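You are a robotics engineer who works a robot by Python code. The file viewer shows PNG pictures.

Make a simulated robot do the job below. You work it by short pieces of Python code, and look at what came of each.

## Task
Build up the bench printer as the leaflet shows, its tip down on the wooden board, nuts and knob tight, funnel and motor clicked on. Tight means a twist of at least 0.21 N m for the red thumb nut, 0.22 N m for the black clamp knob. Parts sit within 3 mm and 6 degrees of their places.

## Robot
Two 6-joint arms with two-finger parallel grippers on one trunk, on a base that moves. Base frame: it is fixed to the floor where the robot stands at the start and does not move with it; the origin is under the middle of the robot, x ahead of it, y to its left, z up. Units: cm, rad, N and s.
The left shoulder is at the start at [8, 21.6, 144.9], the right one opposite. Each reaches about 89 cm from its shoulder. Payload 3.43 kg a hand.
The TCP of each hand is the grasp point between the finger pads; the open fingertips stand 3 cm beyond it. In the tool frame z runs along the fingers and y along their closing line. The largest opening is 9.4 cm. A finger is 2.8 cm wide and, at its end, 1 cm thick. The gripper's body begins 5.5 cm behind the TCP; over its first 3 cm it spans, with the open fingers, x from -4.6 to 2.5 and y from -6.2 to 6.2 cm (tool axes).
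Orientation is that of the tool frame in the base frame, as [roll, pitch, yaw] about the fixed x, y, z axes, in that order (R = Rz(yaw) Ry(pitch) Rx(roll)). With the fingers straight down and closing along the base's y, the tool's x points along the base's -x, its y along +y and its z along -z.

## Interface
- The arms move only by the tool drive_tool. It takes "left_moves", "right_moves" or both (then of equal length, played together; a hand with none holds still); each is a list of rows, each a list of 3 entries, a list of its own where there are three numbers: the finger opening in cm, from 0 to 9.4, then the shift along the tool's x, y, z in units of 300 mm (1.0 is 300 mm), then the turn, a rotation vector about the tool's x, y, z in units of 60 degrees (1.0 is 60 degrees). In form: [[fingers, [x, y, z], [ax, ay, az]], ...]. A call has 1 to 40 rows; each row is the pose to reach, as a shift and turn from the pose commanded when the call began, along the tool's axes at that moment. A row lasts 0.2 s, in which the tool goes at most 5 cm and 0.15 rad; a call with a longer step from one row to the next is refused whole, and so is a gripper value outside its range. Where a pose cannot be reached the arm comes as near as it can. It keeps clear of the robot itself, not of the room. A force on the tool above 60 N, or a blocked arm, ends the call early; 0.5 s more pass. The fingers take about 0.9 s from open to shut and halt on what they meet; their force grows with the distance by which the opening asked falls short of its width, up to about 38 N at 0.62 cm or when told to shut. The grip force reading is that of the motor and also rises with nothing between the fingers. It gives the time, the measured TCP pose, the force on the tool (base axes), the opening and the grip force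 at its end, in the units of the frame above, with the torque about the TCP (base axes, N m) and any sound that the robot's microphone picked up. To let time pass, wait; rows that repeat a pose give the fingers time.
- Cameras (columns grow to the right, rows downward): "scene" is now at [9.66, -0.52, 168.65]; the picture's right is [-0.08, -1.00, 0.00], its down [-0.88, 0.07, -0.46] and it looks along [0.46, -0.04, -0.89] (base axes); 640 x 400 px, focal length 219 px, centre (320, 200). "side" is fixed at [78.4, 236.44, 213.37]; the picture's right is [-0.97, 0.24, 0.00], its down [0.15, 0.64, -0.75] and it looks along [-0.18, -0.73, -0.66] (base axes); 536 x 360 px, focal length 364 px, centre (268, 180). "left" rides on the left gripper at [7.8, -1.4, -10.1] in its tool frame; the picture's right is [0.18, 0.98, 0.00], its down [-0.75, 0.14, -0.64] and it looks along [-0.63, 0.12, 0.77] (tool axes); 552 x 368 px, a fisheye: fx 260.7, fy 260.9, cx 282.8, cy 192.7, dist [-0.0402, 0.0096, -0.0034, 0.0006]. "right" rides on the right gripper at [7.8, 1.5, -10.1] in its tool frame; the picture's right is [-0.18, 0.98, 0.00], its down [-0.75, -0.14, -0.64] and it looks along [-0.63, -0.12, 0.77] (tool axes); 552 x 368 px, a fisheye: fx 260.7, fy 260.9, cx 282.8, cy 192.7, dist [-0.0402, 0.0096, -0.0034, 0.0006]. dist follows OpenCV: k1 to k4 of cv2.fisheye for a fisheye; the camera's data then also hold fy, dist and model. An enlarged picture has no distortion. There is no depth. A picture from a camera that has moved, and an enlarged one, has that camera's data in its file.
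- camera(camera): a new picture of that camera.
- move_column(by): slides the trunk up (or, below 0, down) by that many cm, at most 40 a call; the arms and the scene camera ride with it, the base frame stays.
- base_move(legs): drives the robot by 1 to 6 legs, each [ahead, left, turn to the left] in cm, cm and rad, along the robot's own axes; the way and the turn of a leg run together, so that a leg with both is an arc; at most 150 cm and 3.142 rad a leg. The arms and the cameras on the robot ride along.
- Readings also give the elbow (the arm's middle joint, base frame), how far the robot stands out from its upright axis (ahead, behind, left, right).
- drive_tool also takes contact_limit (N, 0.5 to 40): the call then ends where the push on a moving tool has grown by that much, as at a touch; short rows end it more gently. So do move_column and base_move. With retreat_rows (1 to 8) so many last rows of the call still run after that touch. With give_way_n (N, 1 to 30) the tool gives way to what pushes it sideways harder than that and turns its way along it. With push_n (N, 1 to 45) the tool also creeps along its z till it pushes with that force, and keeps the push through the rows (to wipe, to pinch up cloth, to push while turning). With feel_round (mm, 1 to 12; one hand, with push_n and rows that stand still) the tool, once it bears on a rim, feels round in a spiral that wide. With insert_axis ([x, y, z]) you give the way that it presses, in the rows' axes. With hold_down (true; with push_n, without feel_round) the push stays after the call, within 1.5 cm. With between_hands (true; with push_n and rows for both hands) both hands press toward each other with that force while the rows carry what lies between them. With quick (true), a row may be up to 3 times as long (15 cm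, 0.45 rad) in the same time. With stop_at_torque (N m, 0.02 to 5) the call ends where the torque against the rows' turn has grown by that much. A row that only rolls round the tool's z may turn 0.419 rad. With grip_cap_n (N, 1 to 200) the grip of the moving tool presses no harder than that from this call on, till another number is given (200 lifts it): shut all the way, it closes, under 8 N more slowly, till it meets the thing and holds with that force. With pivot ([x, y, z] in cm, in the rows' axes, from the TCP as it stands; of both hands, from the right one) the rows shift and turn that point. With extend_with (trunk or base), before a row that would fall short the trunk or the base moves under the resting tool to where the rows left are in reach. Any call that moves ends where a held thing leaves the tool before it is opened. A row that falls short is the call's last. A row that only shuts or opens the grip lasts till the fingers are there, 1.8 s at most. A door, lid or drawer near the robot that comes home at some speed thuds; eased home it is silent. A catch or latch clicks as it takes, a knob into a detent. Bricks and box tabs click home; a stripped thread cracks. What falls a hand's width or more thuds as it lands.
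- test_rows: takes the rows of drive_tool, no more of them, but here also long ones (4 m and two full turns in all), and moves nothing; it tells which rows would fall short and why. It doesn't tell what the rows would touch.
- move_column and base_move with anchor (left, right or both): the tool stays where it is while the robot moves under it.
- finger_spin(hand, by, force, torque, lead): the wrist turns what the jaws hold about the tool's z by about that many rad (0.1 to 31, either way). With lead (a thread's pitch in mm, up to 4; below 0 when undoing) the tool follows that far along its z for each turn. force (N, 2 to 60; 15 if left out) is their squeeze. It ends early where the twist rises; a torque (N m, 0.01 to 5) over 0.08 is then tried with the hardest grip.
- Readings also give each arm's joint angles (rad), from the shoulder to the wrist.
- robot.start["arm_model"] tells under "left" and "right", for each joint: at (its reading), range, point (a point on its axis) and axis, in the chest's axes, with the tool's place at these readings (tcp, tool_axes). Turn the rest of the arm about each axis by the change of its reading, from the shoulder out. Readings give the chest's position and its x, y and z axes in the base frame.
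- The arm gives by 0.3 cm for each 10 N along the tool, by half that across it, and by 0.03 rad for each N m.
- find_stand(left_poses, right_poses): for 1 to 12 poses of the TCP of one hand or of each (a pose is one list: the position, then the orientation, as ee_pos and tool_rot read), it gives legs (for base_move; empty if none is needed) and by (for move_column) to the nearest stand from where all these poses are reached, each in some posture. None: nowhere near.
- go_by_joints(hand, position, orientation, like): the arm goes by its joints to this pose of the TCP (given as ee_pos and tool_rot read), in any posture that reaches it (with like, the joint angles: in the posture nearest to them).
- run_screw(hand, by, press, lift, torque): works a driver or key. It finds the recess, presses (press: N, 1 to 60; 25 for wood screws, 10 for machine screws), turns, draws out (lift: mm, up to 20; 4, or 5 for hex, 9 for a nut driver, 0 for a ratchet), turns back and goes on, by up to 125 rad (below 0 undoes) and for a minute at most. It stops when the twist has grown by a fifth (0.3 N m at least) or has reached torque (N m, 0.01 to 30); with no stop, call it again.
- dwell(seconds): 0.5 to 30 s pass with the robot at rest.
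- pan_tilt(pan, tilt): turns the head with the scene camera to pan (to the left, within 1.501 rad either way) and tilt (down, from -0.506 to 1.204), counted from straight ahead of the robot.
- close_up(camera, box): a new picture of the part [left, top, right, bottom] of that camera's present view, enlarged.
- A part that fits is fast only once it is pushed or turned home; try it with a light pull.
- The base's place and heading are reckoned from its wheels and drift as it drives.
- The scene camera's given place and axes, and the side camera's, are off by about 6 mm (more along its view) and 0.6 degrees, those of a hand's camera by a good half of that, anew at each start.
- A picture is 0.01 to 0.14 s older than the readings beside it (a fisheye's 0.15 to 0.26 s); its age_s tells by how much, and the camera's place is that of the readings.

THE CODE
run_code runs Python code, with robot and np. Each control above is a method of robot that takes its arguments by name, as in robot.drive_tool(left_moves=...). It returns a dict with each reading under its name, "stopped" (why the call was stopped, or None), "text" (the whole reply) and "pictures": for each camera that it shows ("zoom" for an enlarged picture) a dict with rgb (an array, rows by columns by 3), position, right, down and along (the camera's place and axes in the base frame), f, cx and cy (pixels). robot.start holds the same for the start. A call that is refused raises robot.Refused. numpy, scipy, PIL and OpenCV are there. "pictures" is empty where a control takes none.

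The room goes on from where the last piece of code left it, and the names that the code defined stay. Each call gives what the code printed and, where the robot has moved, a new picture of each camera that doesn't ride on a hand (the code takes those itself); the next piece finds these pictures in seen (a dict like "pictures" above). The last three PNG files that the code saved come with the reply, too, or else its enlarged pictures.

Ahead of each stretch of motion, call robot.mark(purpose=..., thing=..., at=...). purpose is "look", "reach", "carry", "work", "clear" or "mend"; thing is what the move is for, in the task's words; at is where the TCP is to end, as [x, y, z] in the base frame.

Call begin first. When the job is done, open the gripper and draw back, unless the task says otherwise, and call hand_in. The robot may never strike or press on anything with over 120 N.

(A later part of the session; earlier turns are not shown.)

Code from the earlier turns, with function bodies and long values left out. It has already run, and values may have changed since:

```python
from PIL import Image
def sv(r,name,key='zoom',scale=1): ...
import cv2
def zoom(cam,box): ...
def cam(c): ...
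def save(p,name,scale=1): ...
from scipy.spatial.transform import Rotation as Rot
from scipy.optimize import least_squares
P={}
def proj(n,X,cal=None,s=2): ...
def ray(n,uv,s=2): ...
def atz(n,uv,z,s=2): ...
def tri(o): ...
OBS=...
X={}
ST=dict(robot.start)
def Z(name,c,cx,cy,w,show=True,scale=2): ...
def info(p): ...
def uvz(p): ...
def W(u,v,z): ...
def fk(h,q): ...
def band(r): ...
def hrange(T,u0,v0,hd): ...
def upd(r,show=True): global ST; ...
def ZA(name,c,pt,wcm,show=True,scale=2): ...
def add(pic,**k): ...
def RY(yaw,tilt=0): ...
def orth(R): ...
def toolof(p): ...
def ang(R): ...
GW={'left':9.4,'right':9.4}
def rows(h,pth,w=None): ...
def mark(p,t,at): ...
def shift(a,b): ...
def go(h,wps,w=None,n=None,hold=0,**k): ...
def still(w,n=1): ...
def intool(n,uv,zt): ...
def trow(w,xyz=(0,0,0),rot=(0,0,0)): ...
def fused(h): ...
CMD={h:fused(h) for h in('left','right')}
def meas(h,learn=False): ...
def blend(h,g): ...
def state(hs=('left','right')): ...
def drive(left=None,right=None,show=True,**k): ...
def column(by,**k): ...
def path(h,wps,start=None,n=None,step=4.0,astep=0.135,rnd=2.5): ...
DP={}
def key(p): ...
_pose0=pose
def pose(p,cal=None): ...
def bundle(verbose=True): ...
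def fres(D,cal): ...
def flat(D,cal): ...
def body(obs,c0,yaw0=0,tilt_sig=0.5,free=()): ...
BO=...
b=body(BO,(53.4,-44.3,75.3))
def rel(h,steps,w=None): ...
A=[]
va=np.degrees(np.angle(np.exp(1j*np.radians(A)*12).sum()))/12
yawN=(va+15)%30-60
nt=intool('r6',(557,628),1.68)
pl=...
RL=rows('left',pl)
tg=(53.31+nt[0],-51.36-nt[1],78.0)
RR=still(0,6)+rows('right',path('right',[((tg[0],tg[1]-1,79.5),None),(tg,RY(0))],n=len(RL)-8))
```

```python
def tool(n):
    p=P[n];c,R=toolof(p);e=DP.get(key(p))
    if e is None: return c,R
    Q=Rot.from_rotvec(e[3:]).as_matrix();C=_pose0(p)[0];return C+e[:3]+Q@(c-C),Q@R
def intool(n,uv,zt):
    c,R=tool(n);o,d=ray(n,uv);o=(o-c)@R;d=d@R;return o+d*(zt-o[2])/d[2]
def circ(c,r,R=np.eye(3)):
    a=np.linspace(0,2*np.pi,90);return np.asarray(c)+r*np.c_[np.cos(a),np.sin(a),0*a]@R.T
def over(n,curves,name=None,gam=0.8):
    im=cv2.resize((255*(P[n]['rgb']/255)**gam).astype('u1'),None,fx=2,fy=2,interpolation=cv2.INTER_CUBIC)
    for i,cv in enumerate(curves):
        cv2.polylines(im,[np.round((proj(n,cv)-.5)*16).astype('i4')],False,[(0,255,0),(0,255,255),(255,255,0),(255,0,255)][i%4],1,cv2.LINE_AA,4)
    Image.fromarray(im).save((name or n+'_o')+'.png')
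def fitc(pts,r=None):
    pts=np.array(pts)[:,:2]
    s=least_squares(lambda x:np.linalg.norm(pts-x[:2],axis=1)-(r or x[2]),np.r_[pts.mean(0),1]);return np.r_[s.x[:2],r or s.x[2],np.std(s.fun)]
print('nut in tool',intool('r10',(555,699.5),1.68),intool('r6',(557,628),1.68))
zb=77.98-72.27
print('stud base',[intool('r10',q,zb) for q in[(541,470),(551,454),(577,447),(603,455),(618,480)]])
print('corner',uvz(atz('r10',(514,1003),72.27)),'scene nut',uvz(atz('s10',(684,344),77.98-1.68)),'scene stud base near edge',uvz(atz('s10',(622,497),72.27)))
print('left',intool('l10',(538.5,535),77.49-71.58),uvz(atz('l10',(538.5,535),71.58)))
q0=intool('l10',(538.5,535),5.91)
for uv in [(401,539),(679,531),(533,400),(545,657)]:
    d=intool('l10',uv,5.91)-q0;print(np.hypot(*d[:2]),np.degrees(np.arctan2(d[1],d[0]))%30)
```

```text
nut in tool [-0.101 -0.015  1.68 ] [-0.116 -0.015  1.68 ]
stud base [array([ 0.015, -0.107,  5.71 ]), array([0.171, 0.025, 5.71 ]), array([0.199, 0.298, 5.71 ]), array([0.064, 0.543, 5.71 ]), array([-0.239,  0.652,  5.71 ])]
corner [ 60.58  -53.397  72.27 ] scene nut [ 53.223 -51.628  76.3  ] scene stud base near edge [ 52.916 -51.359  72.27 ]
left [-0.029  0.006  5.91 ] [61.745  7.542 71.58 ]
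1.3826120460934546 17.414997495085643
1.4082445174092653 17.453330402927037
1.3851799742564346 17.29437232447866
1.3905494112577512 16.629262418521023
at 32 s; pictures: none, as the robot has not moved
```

```python
mark('carry','red thumb nut',(53.3,-51.36,76.3))
RL=rel('left',[(0,0,-z,-2) for z in(.9,2.2,3.3,3.95,4.22)])
RR=rel('right',[(.09,.25,-z) for z in(.1,.25,.4,.55,.65,.8,.95,1.1,1.25,1.4,1.55,1.7,1.85,2.0,2.15,2.3,2.45)])
r=drive(RL,RR,contact_limit=5)
Z('r11','right',285,150,150);Z('l11','left',283,150,150);ZA('d11','side',W(53.3,-51.35,74),14)
```

```text
left est [61.979  7.491 73.498] [-38.687   0.008   0.116] | read [61.979  7.491 73.498] [-38.687   0.008   0.116] 
   w 5.24 grip 0.0 F [-0.699  0.558 -0.5  ] T [-0.02   0.004  0.02 ] q [0.412, 0.414, 0.0, 1.065, 0.0, -1.475, -1.059]
right est [ 53.38  -51.356  76.195] [-0.207 -0.286 -0.324] | read [ 53.38  -51.356  76.195] [-0.207 -0.286 -0.324] 
   w 2.51 grip 38.2 F [-0.083 -0.391  0.6  ] T [-0.063 -0.007 -0.02 ] q [-0.101, 0.075, 0.0, 1.618, -0.005, -1.7, 0.079]
chest [14.17, -29.96, 132.31] t 36.5 stopped stopped in row 16 (right hand): the force on the tool changed by as much as was asked; the commanded pose now lies on the row's line, as far along as the tool got
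['stops so far: 1', "stopped in row 16 (right hand): the force on the tool changed by as much as was asked; the commanded pose now lies on the row's line, as far along as the tool got"] []
at 37 s; pictures: scene, side, r11.png, l11.png, d11.png
```

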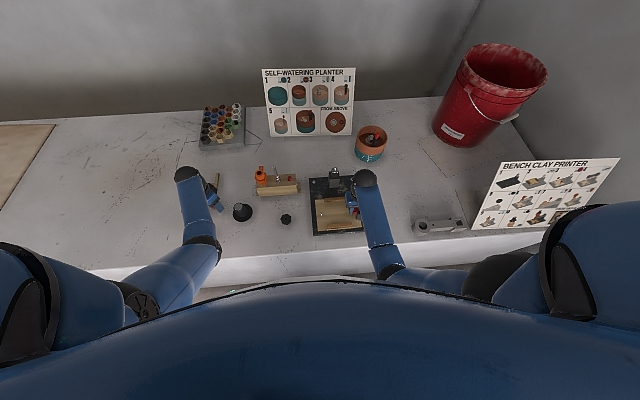

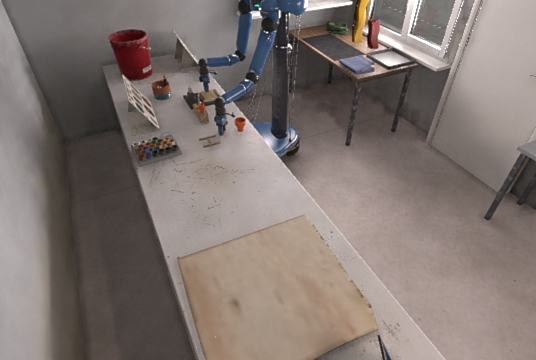

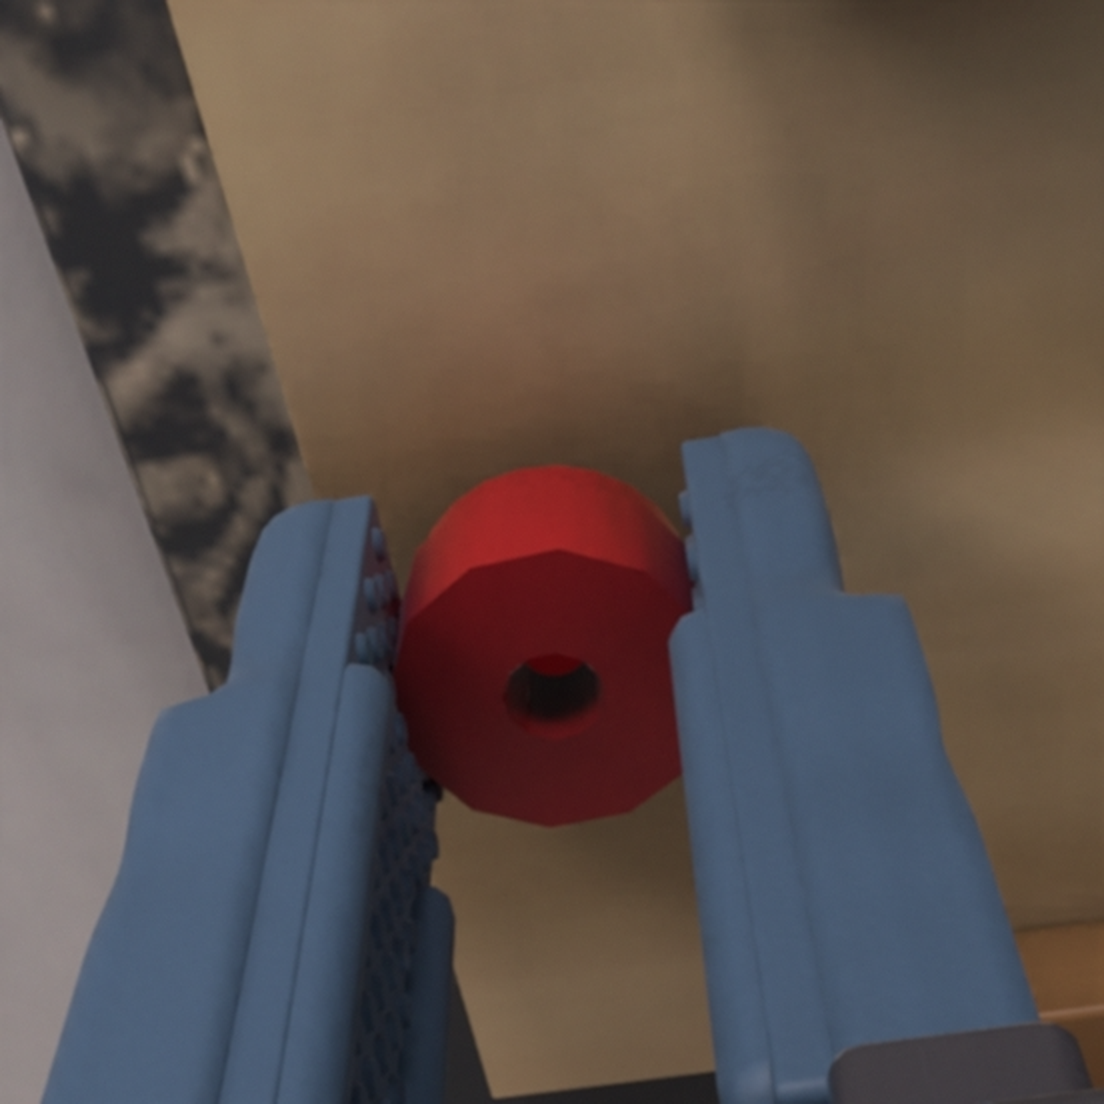

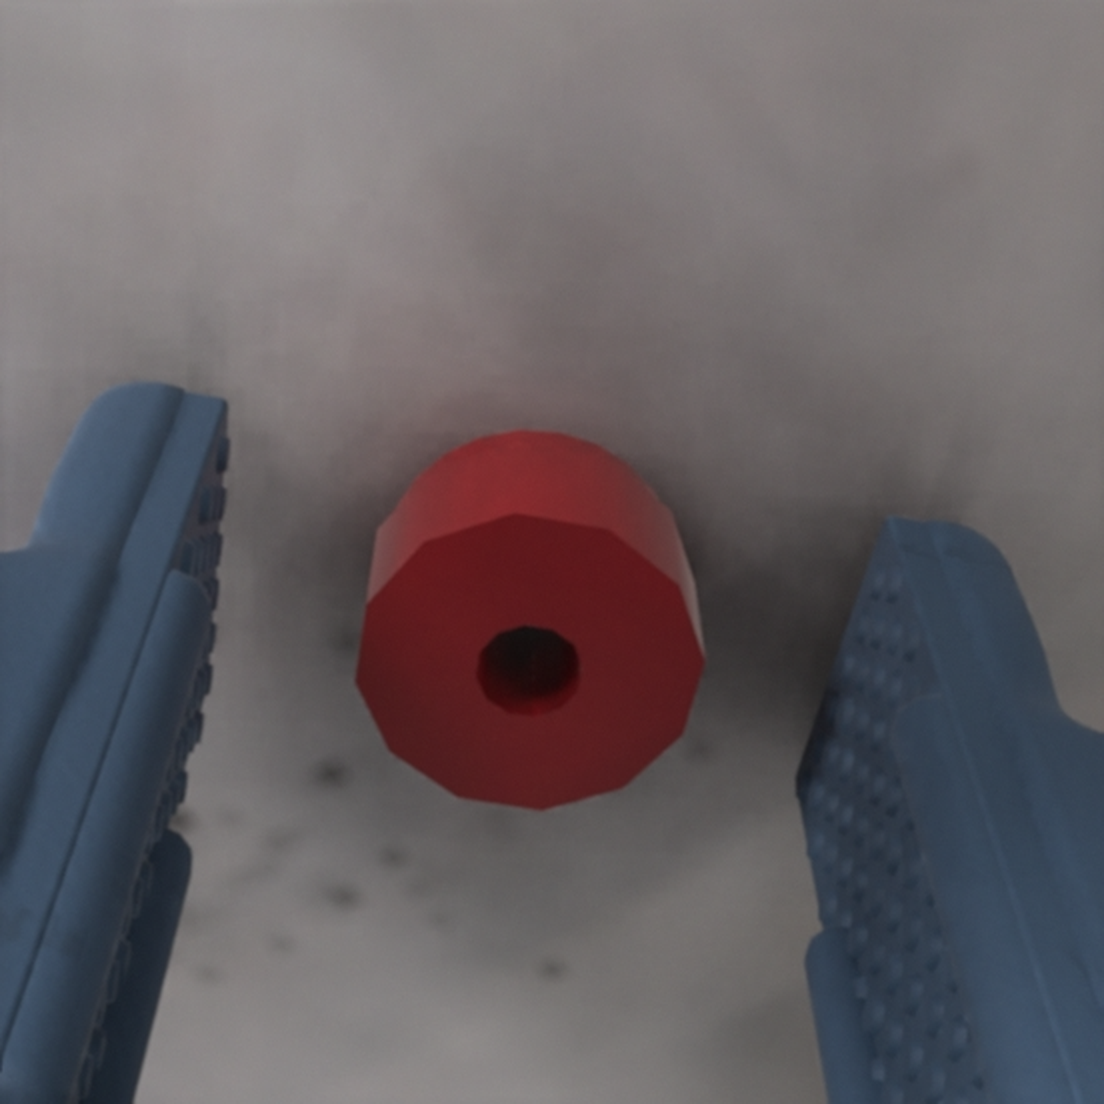

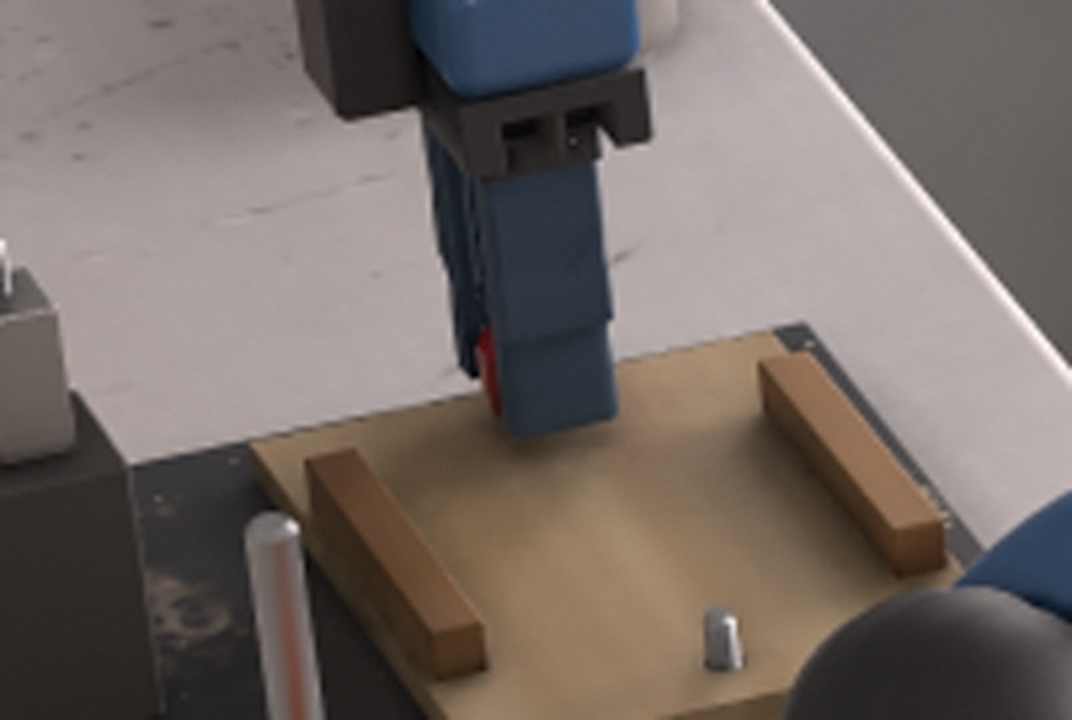

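```python
def depth(n,a,b,dia):
    f=lambda z:np.linalg.norm(intool(n,a,z)-intool(n,b,z))
    z=1+(dia-f(1))/(f(2)-f(1));return (intool(n,a,z)+intool(n,b,z))/2
print(depth('l11',(356,681),(705,663),2.78),depth('l10',(401,539),(679,531),2.78),depth('r5',(365,568),(769,599),2.78),intool('l11',(529,671),1.7))
q=intool('l11',(529,671),1.75)
mark('reach','red thumb nut',(61.93,7.56,73.3))
drive(left=[trow(4,(q[0]*.7,q[1],0.05)),trow(0,(q[0]*.7,q[1],0.05))])
Z('l12','left',283,150,150)
def spin(h,**k):
    r=upd(robot.finger_spin(hand=h,**k),False);blend(h,1);GW[h]=ST[h+'_gripper_width'];state([h]);return r
mark('work','red thumb nut',(53.3,-51.36,75.6))
r=spin('right',by=6.28,force=15,torque=0.3,lead=1.25)
Z('r12','right',285,150,150);ZA('d12','side',W(53.3,-51.35,74),14)
```

```text
[ 0.108 -0.067  1.764] [0.002 0.013 5.849] [0.372 0.146 1.468] [ 0.157 -0.082  1.7  ]
left est [61.86   7.504 73.44 ] [-38.688   0.008   0.105] | read [61.851  7.559 73.415] [-38.692   0.006   0.072] 
   w 2.58 grip 38.0 F [-0.125 -0.587 -0.2  ] T [ 0.049 -0.01   0.01 ] q [0.414, 0.41, 0.0, 1.068, 0.0, -1.475, -1.061]
chest [14.18, -29.96, 132.31] t 37.5 stopped None
['stops so far: 1'] []
right est [ 53.333 -51.259  76.017] [ 0.292 -0.526 -0.545] | read [ 53.333 -51.259  76.017] [ 0.292 -0.526 -0.545] 
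   w 4.02 grip 0.0 F [-0.593 -0.385 -1.   ] T [ 0.008 -0.012  0.03 ] q [-0.105, 0.079, 0.0, 1.609, -0.01, -1.698, 0.072]
chest [14.19, -29.96, 132.31] t 55.4 stopped None
['stops so far: 1', 'fingers rolled: 6.283', 'strokes: 4'] ['left_mean force: [0.08, 0.14, 0.5]', 'right_mean force: [0.18, -0.17, 0.62]']
at 55 s; pictures: scene, side, l12.png, r12.png, d12.png
```

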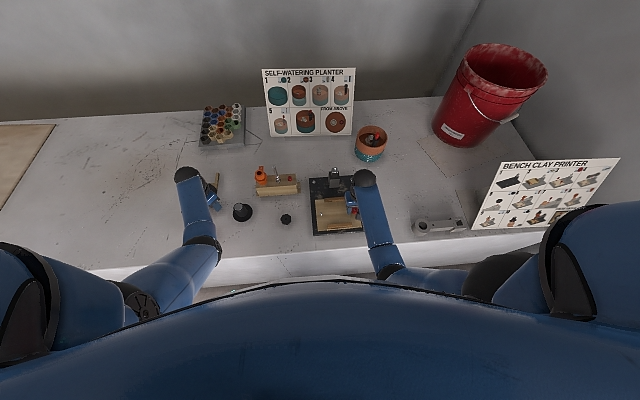

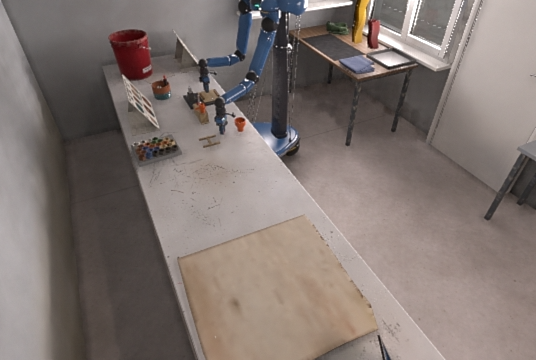

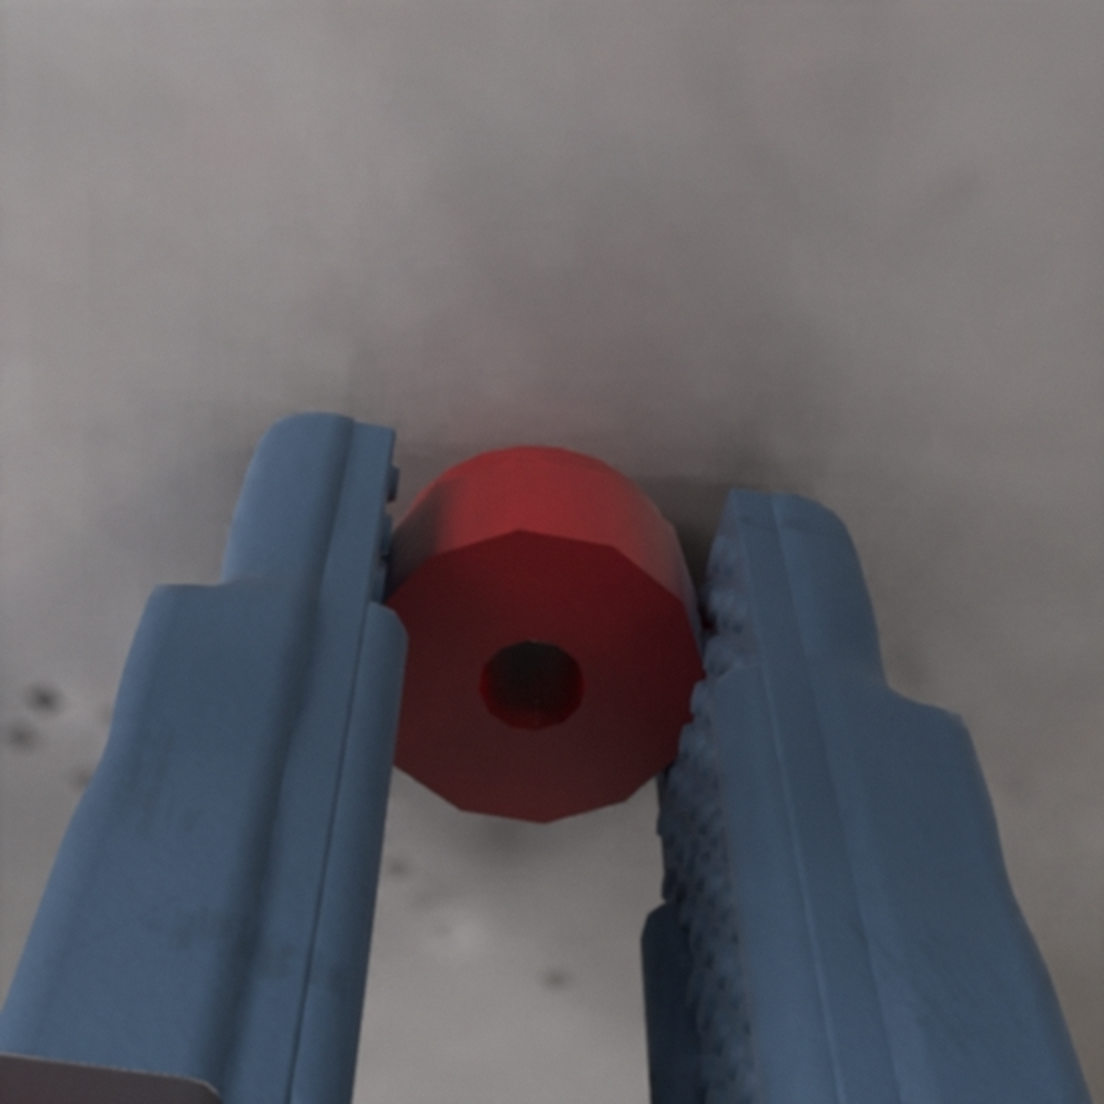

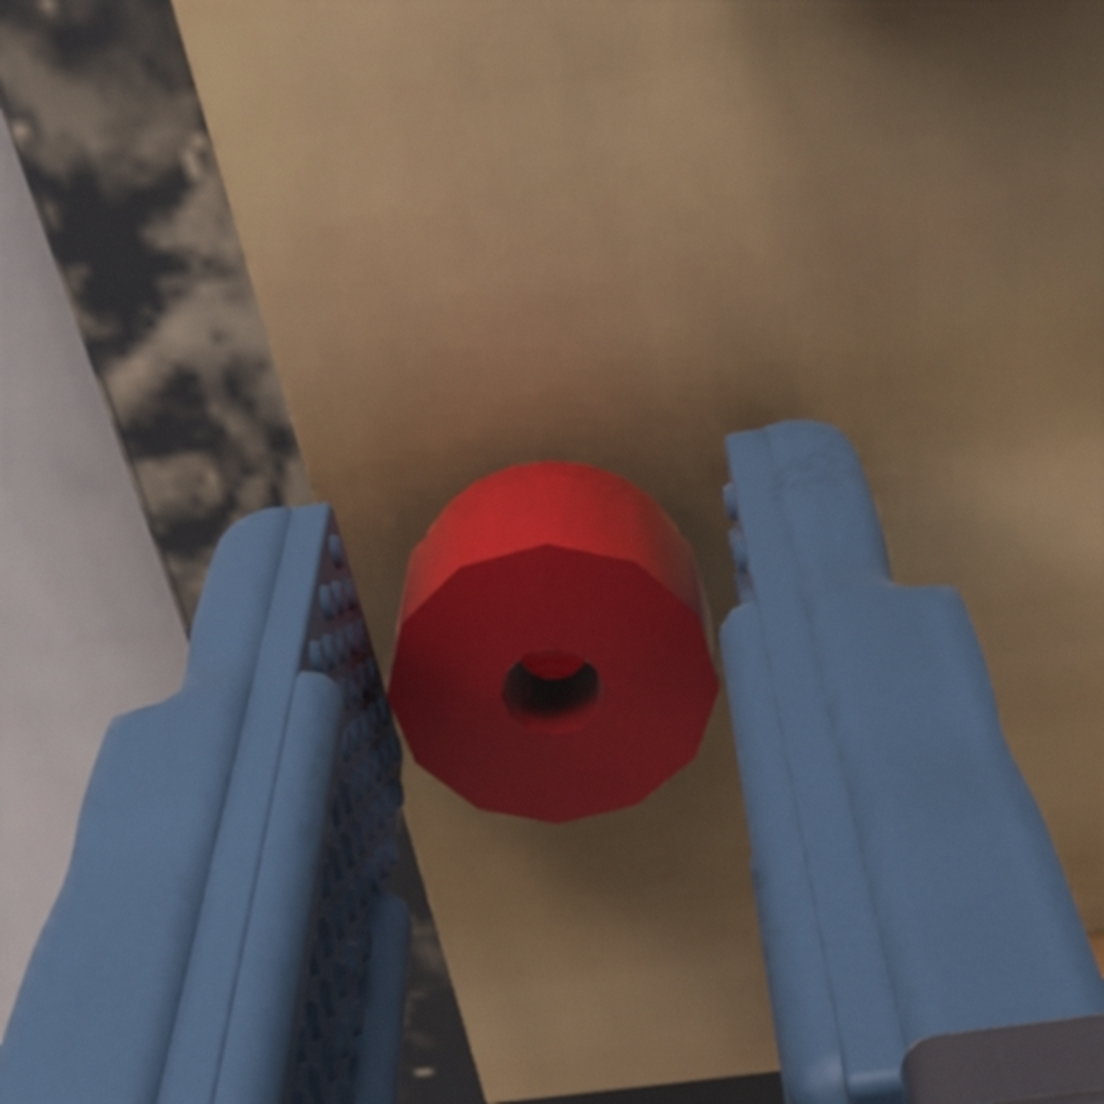

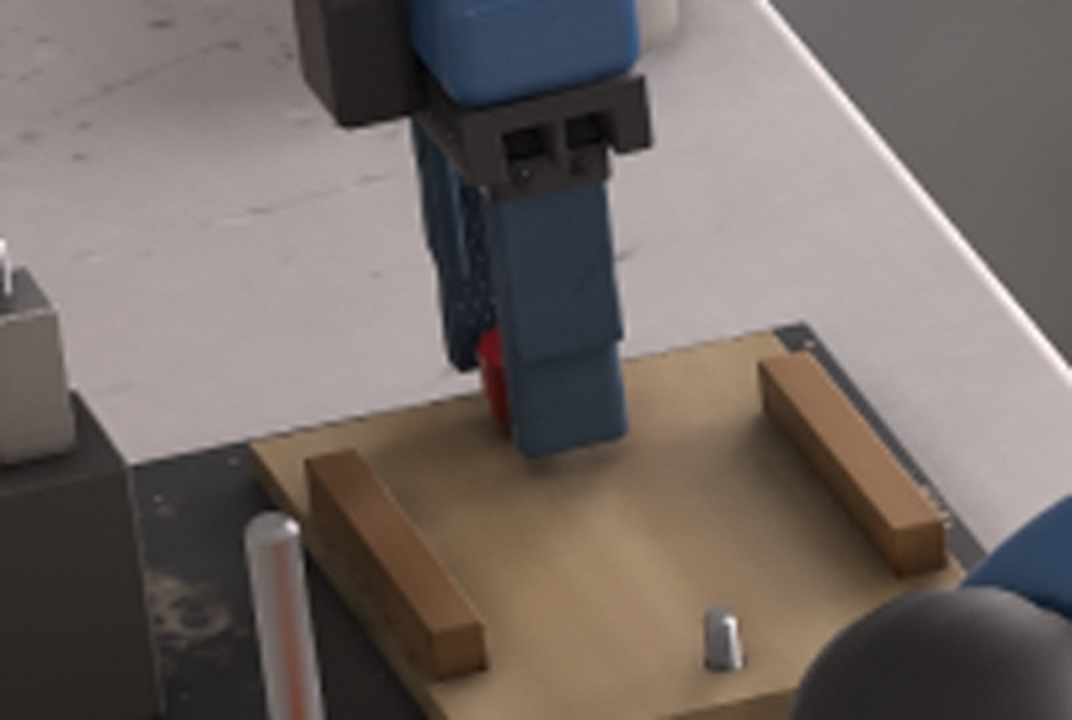

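```python
mark('work','red thumb nut',(53.3,-51.36,75.6))
r=spin('right',by=25,force=15,torque=0.3,lead=1.25)
Z('r13','right',285,150,150);ZA('d13','side',W(53.3,-51.35,74),14)
```

```text
right est [ 53.382 -51.243  75.573] [27.211 -0.582 -0.278] | read [ 53.382 -51.243  75.573] [27.211 -0.582 -0.278] 
   w 3.92 grip 0.0 F [ 0.196 -0.042  0.2  ] T [0.   0.   0.01] q [-0.105, 0.079, 0.0, 1.595, -0.009, -1.681, -0.396]
chest [14.19, -29.96, 132.31] t 109.7 stopped the twist at the wrist rose to the torque asked for
['stops so far: 1', 'fingers rolled: 19.373', 'strokes: 9', 'stopped: the twist at the wrist rose to the torque asked for'] ['left_mean force: [0.29, 0.27, 0.39]', 'right_mean force: [-0.22, -0.28, 0.62]']
at 110 s; pictures: scene, side, r13.png, d13.png
```

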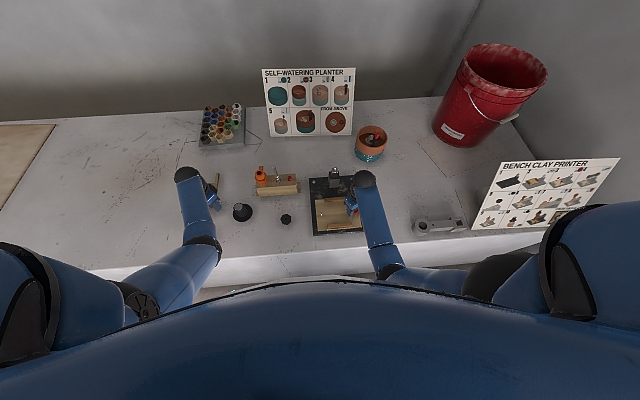

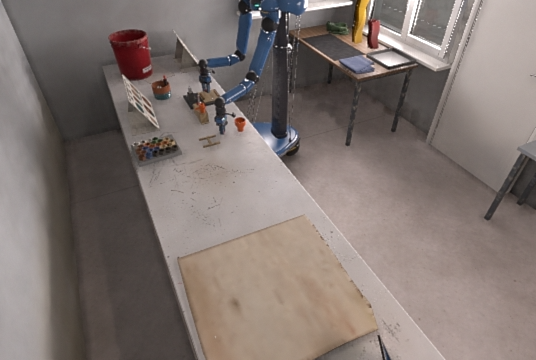

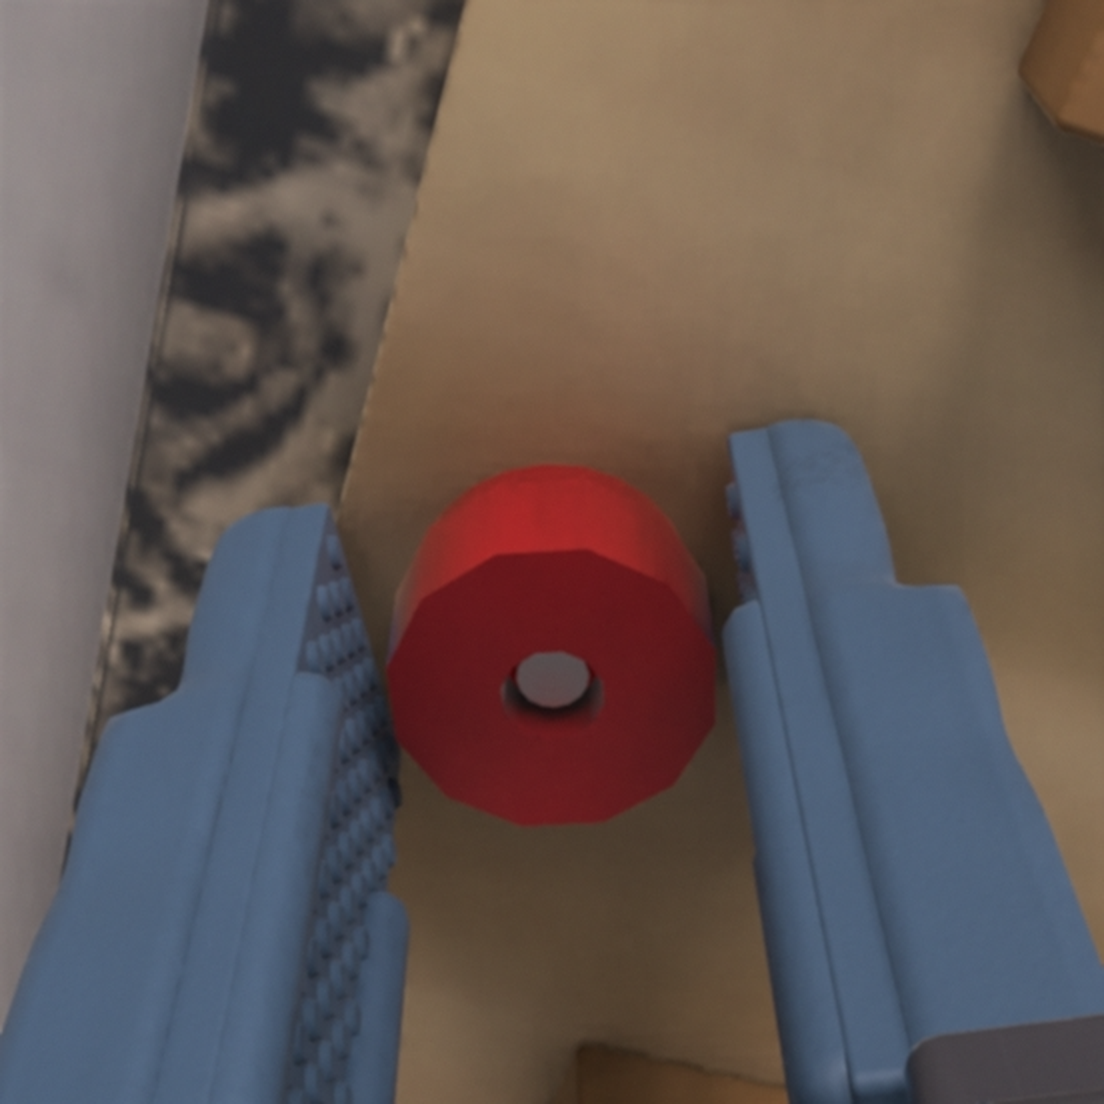

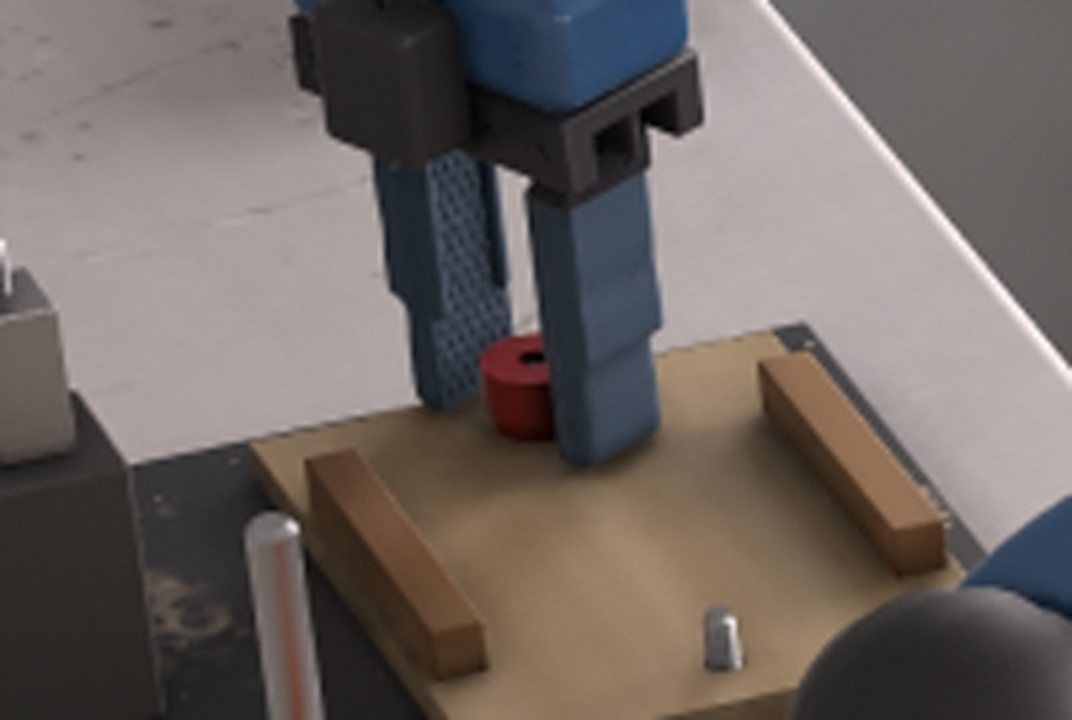

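```python
nl=intool('l12',(532,685),1.73);print(nl)
print({n:uvz(X[n]) for n in['aring','ahole','aFL','aFR','aNR','aNL']})
tg=uvz(X['studL']-RY(-30)@np.array([nl[0],nl[1],0]));tg[2]=78.2
pr=path('right',[((53.35,-51.3,79),RY(27)),((49,-66,81),None),((43.95,-86.3,81),RY(-90)),((43.95,-86.3,79),RY(-90))],rnd=1.5)
n=len(pr[1]);RR=rows('right',pr,[4.0]+[6.0]*(n-1))
pl=path('left',[((61.86,7.5,80.5),RY(-38.7)),((59,-1,82.5),None),((55,-14,82),None),((tg[0],tg[1],80),RY(-30)),(tuple(tg),RY(-30))],n=n,rnd=2)
RL=rows('left',pl)
mark('carry','red thumb nut',tuple(tg[:2])+(76.2,));drive(RL,RR)
Z('l14','left',283,150,150);Z('r14','right',285,150,320);ZA('s14','scene',W(53.35,-37.37,74.5),14)
```

```text
[ 0.013 -0.032  1.73 ]
{'aring': array([ 43.961, -77.587,  73.857]), 'ahole': array([ 43.915, -81.831,  73.817]), 'aFL': array([ 46.318, -90.109,  73.831]), 'aFR': array([ 46.335, -95.015,  73.854]), 'aNR': array([ 41.514, -95.016,  73.802]), 'aNL': array([ 41.458, -90.036,  73.9  ])}
left est [ 53.415 -37.364  78.22 ] [-30.056  -0.034   0.165] | read [ 53.451 -37.378  78.241] [-30.112  -0.068   0.329] 
   w 2.57 grip 38.3 F [ 0.383  0.839 -0.3  ] T [-0.006 -0.029 -0.02 ] q [-0.592, 0.281, 0.0, 1.41, -0.003, -1.693, 0.093]
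right est [ 44.002 -86.393  79.151] [-89.929  -0.006   0.064] | read [ 44.053 -86.485  79.302] [-89.859  -0.011   0.129] 
   w 6.05 grip 0.1 F [-0.572 -0.287 -0.5  ] T [-0.022 -0.006  0.01 ] q [0.815, 0.218, 0.0, 1.529, 0.0, -1.745, 0.726]
chest [14.18, -29.98, 132.32] t 114.1 stopped None
['stops so far: 1'] []
at 114 s; pictures: scene, side, l14.png, r14.png, s14.png
```

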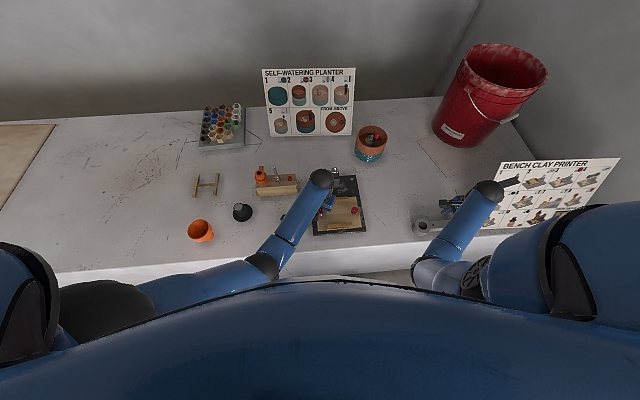

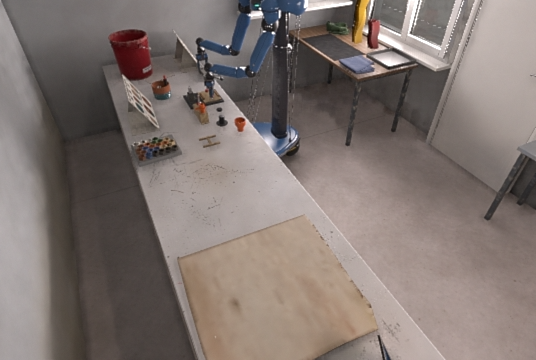

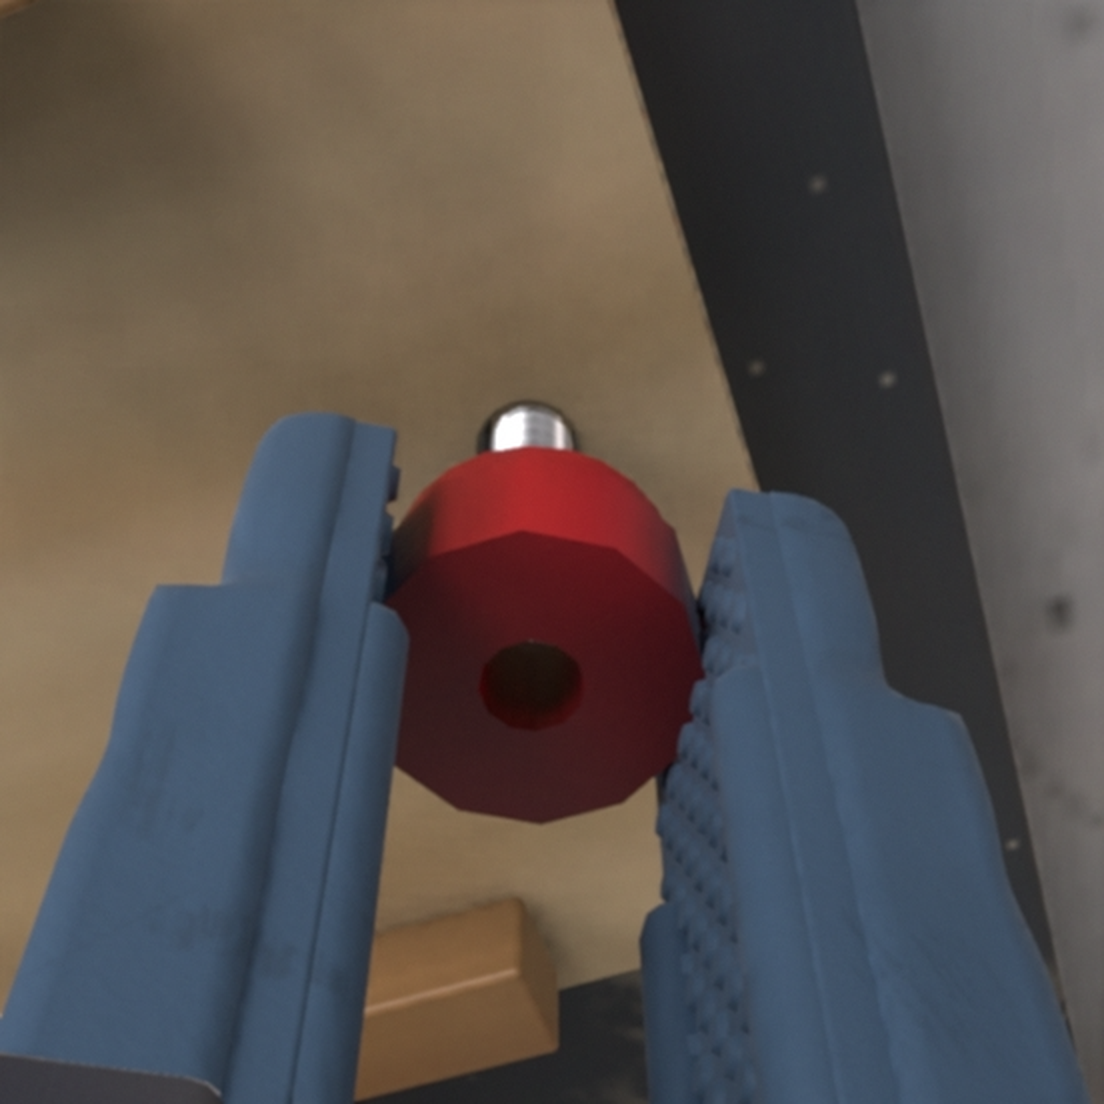

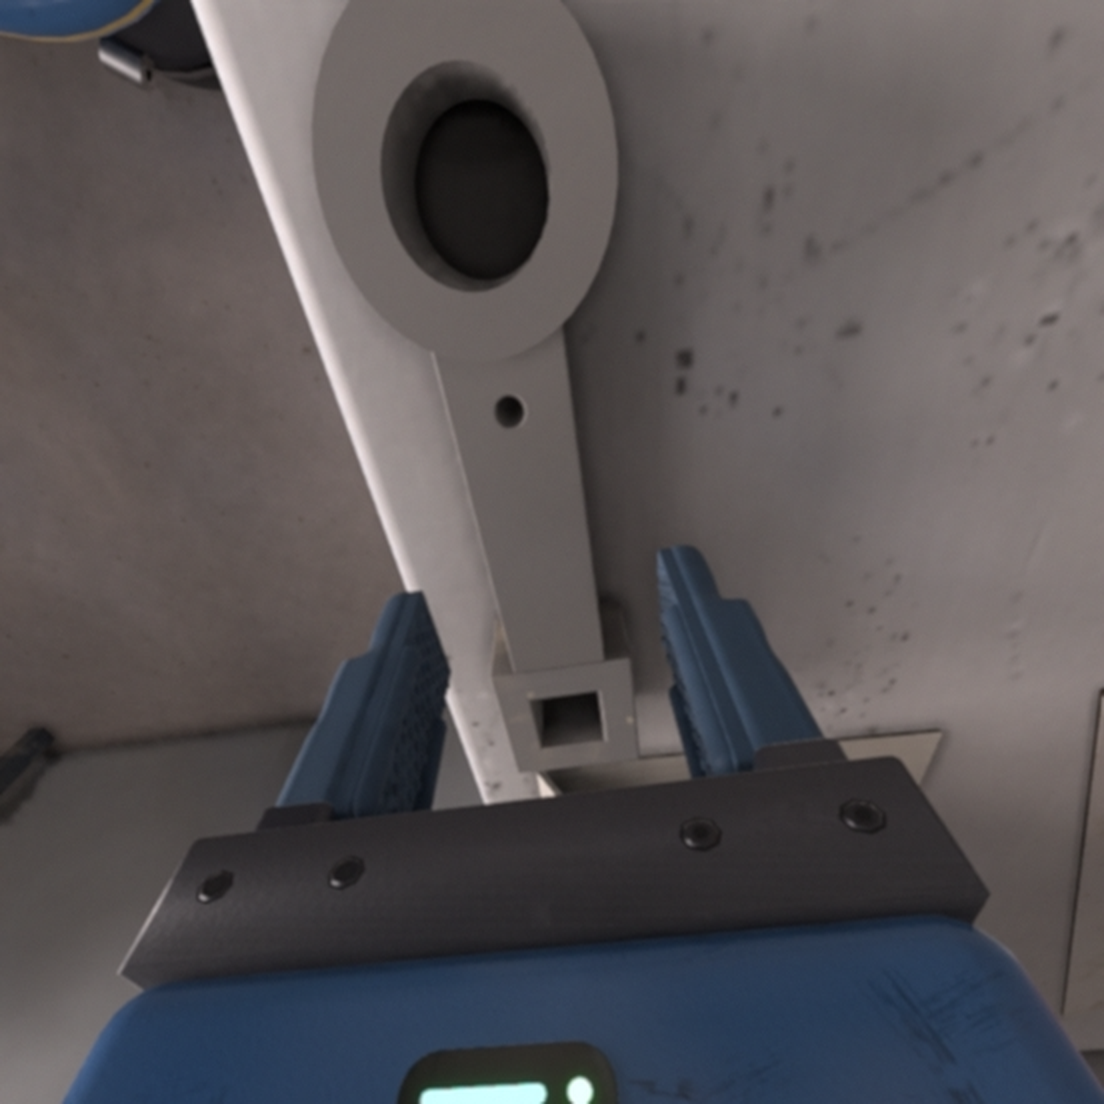

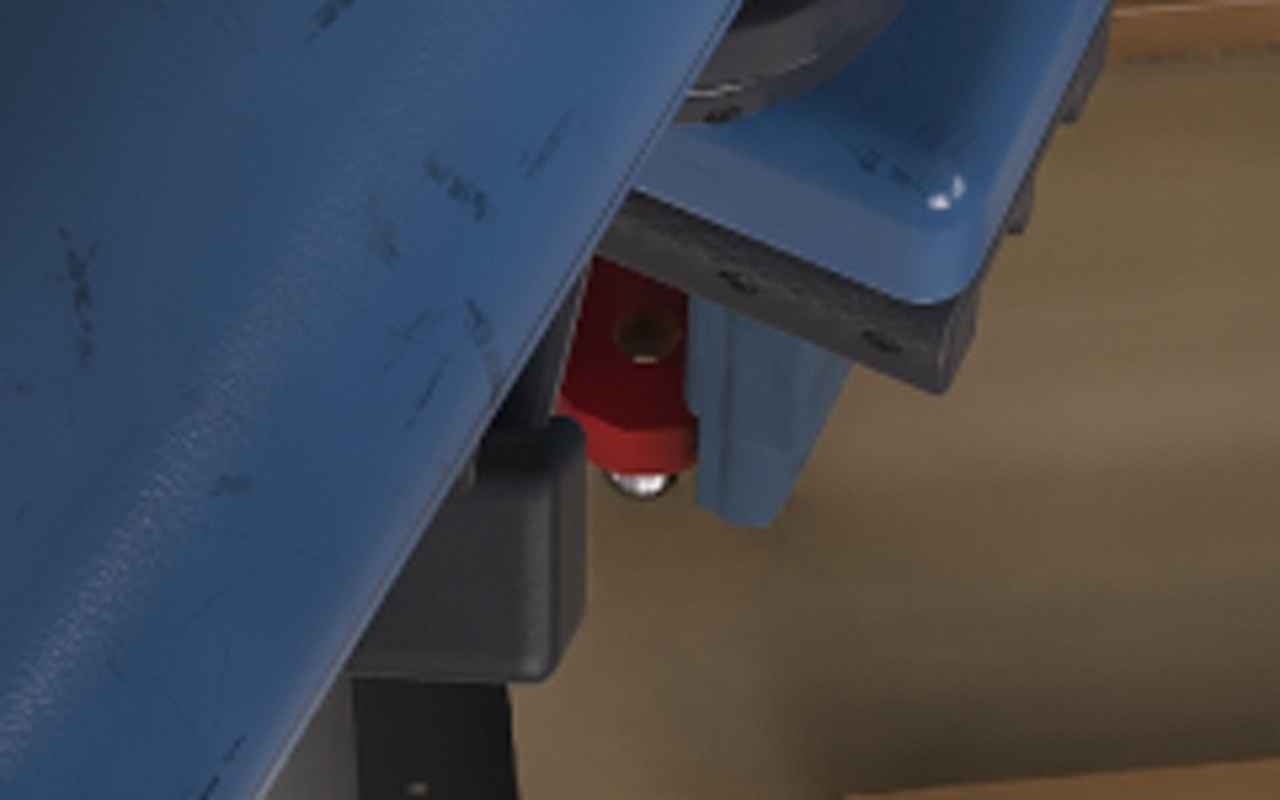

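```python
zb=78.22-72.27
pts=[intool('l14',q,zb) for q in[(490,445),(497,420),(530,405),(562,417),(573,445)]];print(fitc(pts),fitc(pts,0.41))
print('sp8',uvz(atz('l14',(1013,844),71.48)),'scene nut',uvz(atz('s14',(646,335),78.22-1.73)),uvz(atz('s14',(641,494),72.27)),uvz(X['studL']))
add('r14',ahole=(511,411),aNL=(491,676),aFL=(629,658),aFR=(638,757),aNR=(519,772),t1=(1049,319),leafc=(941,733),qNL=(527,701),qFL=(602,690),qFR=(609,740),qNR=(540,748))
add('s1_arm',qFL=(908,632),qFR=(976,627),qNR=(999,695),qNL=(931,699))
add('s_arm',qFL=(858,466),qFR=(919,450),qNR=(958,506),qNL=(897,523))
add('r_arm',qNR=(366,578),qNL=(412,560),qFL=(487,604),qFR=(438,623))
bundle(['ahole','aring','qNL','qFL','qFR','qNR','aNL','aFL','aFR','aNR','cstud','studL'])
c,R=tool('r14');print(uvz(c),ang(R))
for n in['ahole','aring','qNL','qFL','qFR','qNR']: print(n,(X[n]-c)@R)
zt=((X['ahole']-c)@R)[2]
print([intool('r14',q,zt) for q in[(435,355),(563,330),(515,671),(604,659)]])
print(fitc([intool('r14',q,zt-0.1) for q in[(381,165),(457,61),(549,190),(474,291)]]),fitc([intool('r14',q,zt-0.1) for q in[(313,150),(618,165),(563,326),(434,350)]]))
```

```text
[ 0.065 -0.082  0.411  0.004] [ 0.066 -0.082  0.41   0.004]
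sp8 [ 60.674 -33.773  71.48 ] scene nut [ 53.34  -37.425  76.49 ] [ 52.988 -37.358  72.27 ] [ 53.353 -37.371  73.768]
scene [ 0.228  0.077 -0.889] [-0.241 -0.168 -0.686]
side [-0.018  0.085 -0.181] [-0.083  0.158 -0.092]
left [0.078 0.093 0.514] [ 0.388  0.154 -0.114]
right [-0.17   0.097 -0.324] [-0.023  0.069 -0.189]
odo [ 0.283 -0.752  0.003] [ 0.001  0.    -0.459]
fing [-0.041  0.098  0.003] [ 0. -0.  0.]
bFR [80.472  4.383 72.169] {'s_left': 3.3, 'l1_board': 3.6}
cstud [ 68.319 -44.422  83.904] {}
studL [ 53.367 -37.359  73.812] {}
ahole [ 43.93  -81.849  73.83 ] {}
aring [ 43.96  -77.572  73.89 ] {}
aFL [ 46.317 -90.091  73.866] {}
aFR [ 46.324 -94.983  73.89 ] {}
aNR [ 41.504 -94.986  73.846] {}
aNL [ 41.465 -90.01   73.93 ] {'r_arm': 3.2}
qNL [ 42.626 -91.171  74.005] {}
qFL [ 45.21  -91.342  73.843] {}
qFR [ 45.19  -93.88   73.848] {}
qNR [ 42.641 -93.776  73.869] {}
[ 44.043 -86.511  79.279] [-89.768  -0.065   0.09 ]
ahole [ 4.657 -0.103  5.455]
aring [ 8.933 -0.055  5.399]
qNL [-4.66  -1.443  5.266]
qFL [-4.842  1.14   5.433]
qFR [-7.38   1.109  5.425]
qNR [-7.265 -1.439  5.399]
[array([ 6.18 , -1.63 ,  5.455]), array([6.123, 1.492, 5.455]), array([-3.463, -1.712,  5.455]), array([-3.51 ,  1.408,  5.455])]
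[ 8.939 -0.1    1.727  0.007] [ 8.936 -0.046  3.097  0.027]
at 114 s; pictures: none, as the robot has not moved
```

```python
mark('carry','red thumb nut',(53.37,-37.36,76.1))
RR=[trow(6,(0,-.12,z),(0,0,.45)) for z in(1,2.4,3.6,4.3,4.6)]
RL=[trow(0,(.03,-.01,z)) for z in(.15,.35,.55,.75,.9,1.05,1.2,1.4,1.6,1.8,1.95,2.1,2.2,2.3,2.4,2.5,2.6)]
r=drive(RL,RR,contact_limit=5)
Z('l15','left',283,150,150);Z('r15','right',285,150,320)
```

```text
left est [ 53.347 -37.274  76.445] [-30.134  -0.106   0.362] | read [ 53.347 -37.274  76.445] [-30.134  -0.106   0.362] 
   w 2.56 grip 38.2 F [-0.776  0.676  1.9  ] T [0.004 0.02  0.01 ] q [-0.593, 0.279, 0.0, 1.36, -0.003, -1.641, 0.094]
right est [ 43.855 -86.472  74.549] [-90.198  -0.002   0.008] | read [ 43.855 -86.472  74.549] [-90.198  -0.002   0.008] 
   w 6.05 grip 0.1 F [ 0.441 -0.809  0.   ] T [0.031 0.004 0.02 ] q [0.815, 0.216, 0.0, 1.386, 0.0, -1.602, 0.733]
chest [14.16, -29.97, 132.31] t 117.9 stopped stopped in row 12 (left hand): the force on the tool changed by as much as was asked; the commanded pose now lies on the row's line, as far along as the tool got
['stops so far: 1', "stopped in row 12 (left hand): the force on the tool changed by as much as was asked; the commanded pose now lies on the row's line, as far along as the tool got"] []
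at 118 s; pictures: scene, side, l15.png, r15.png
```

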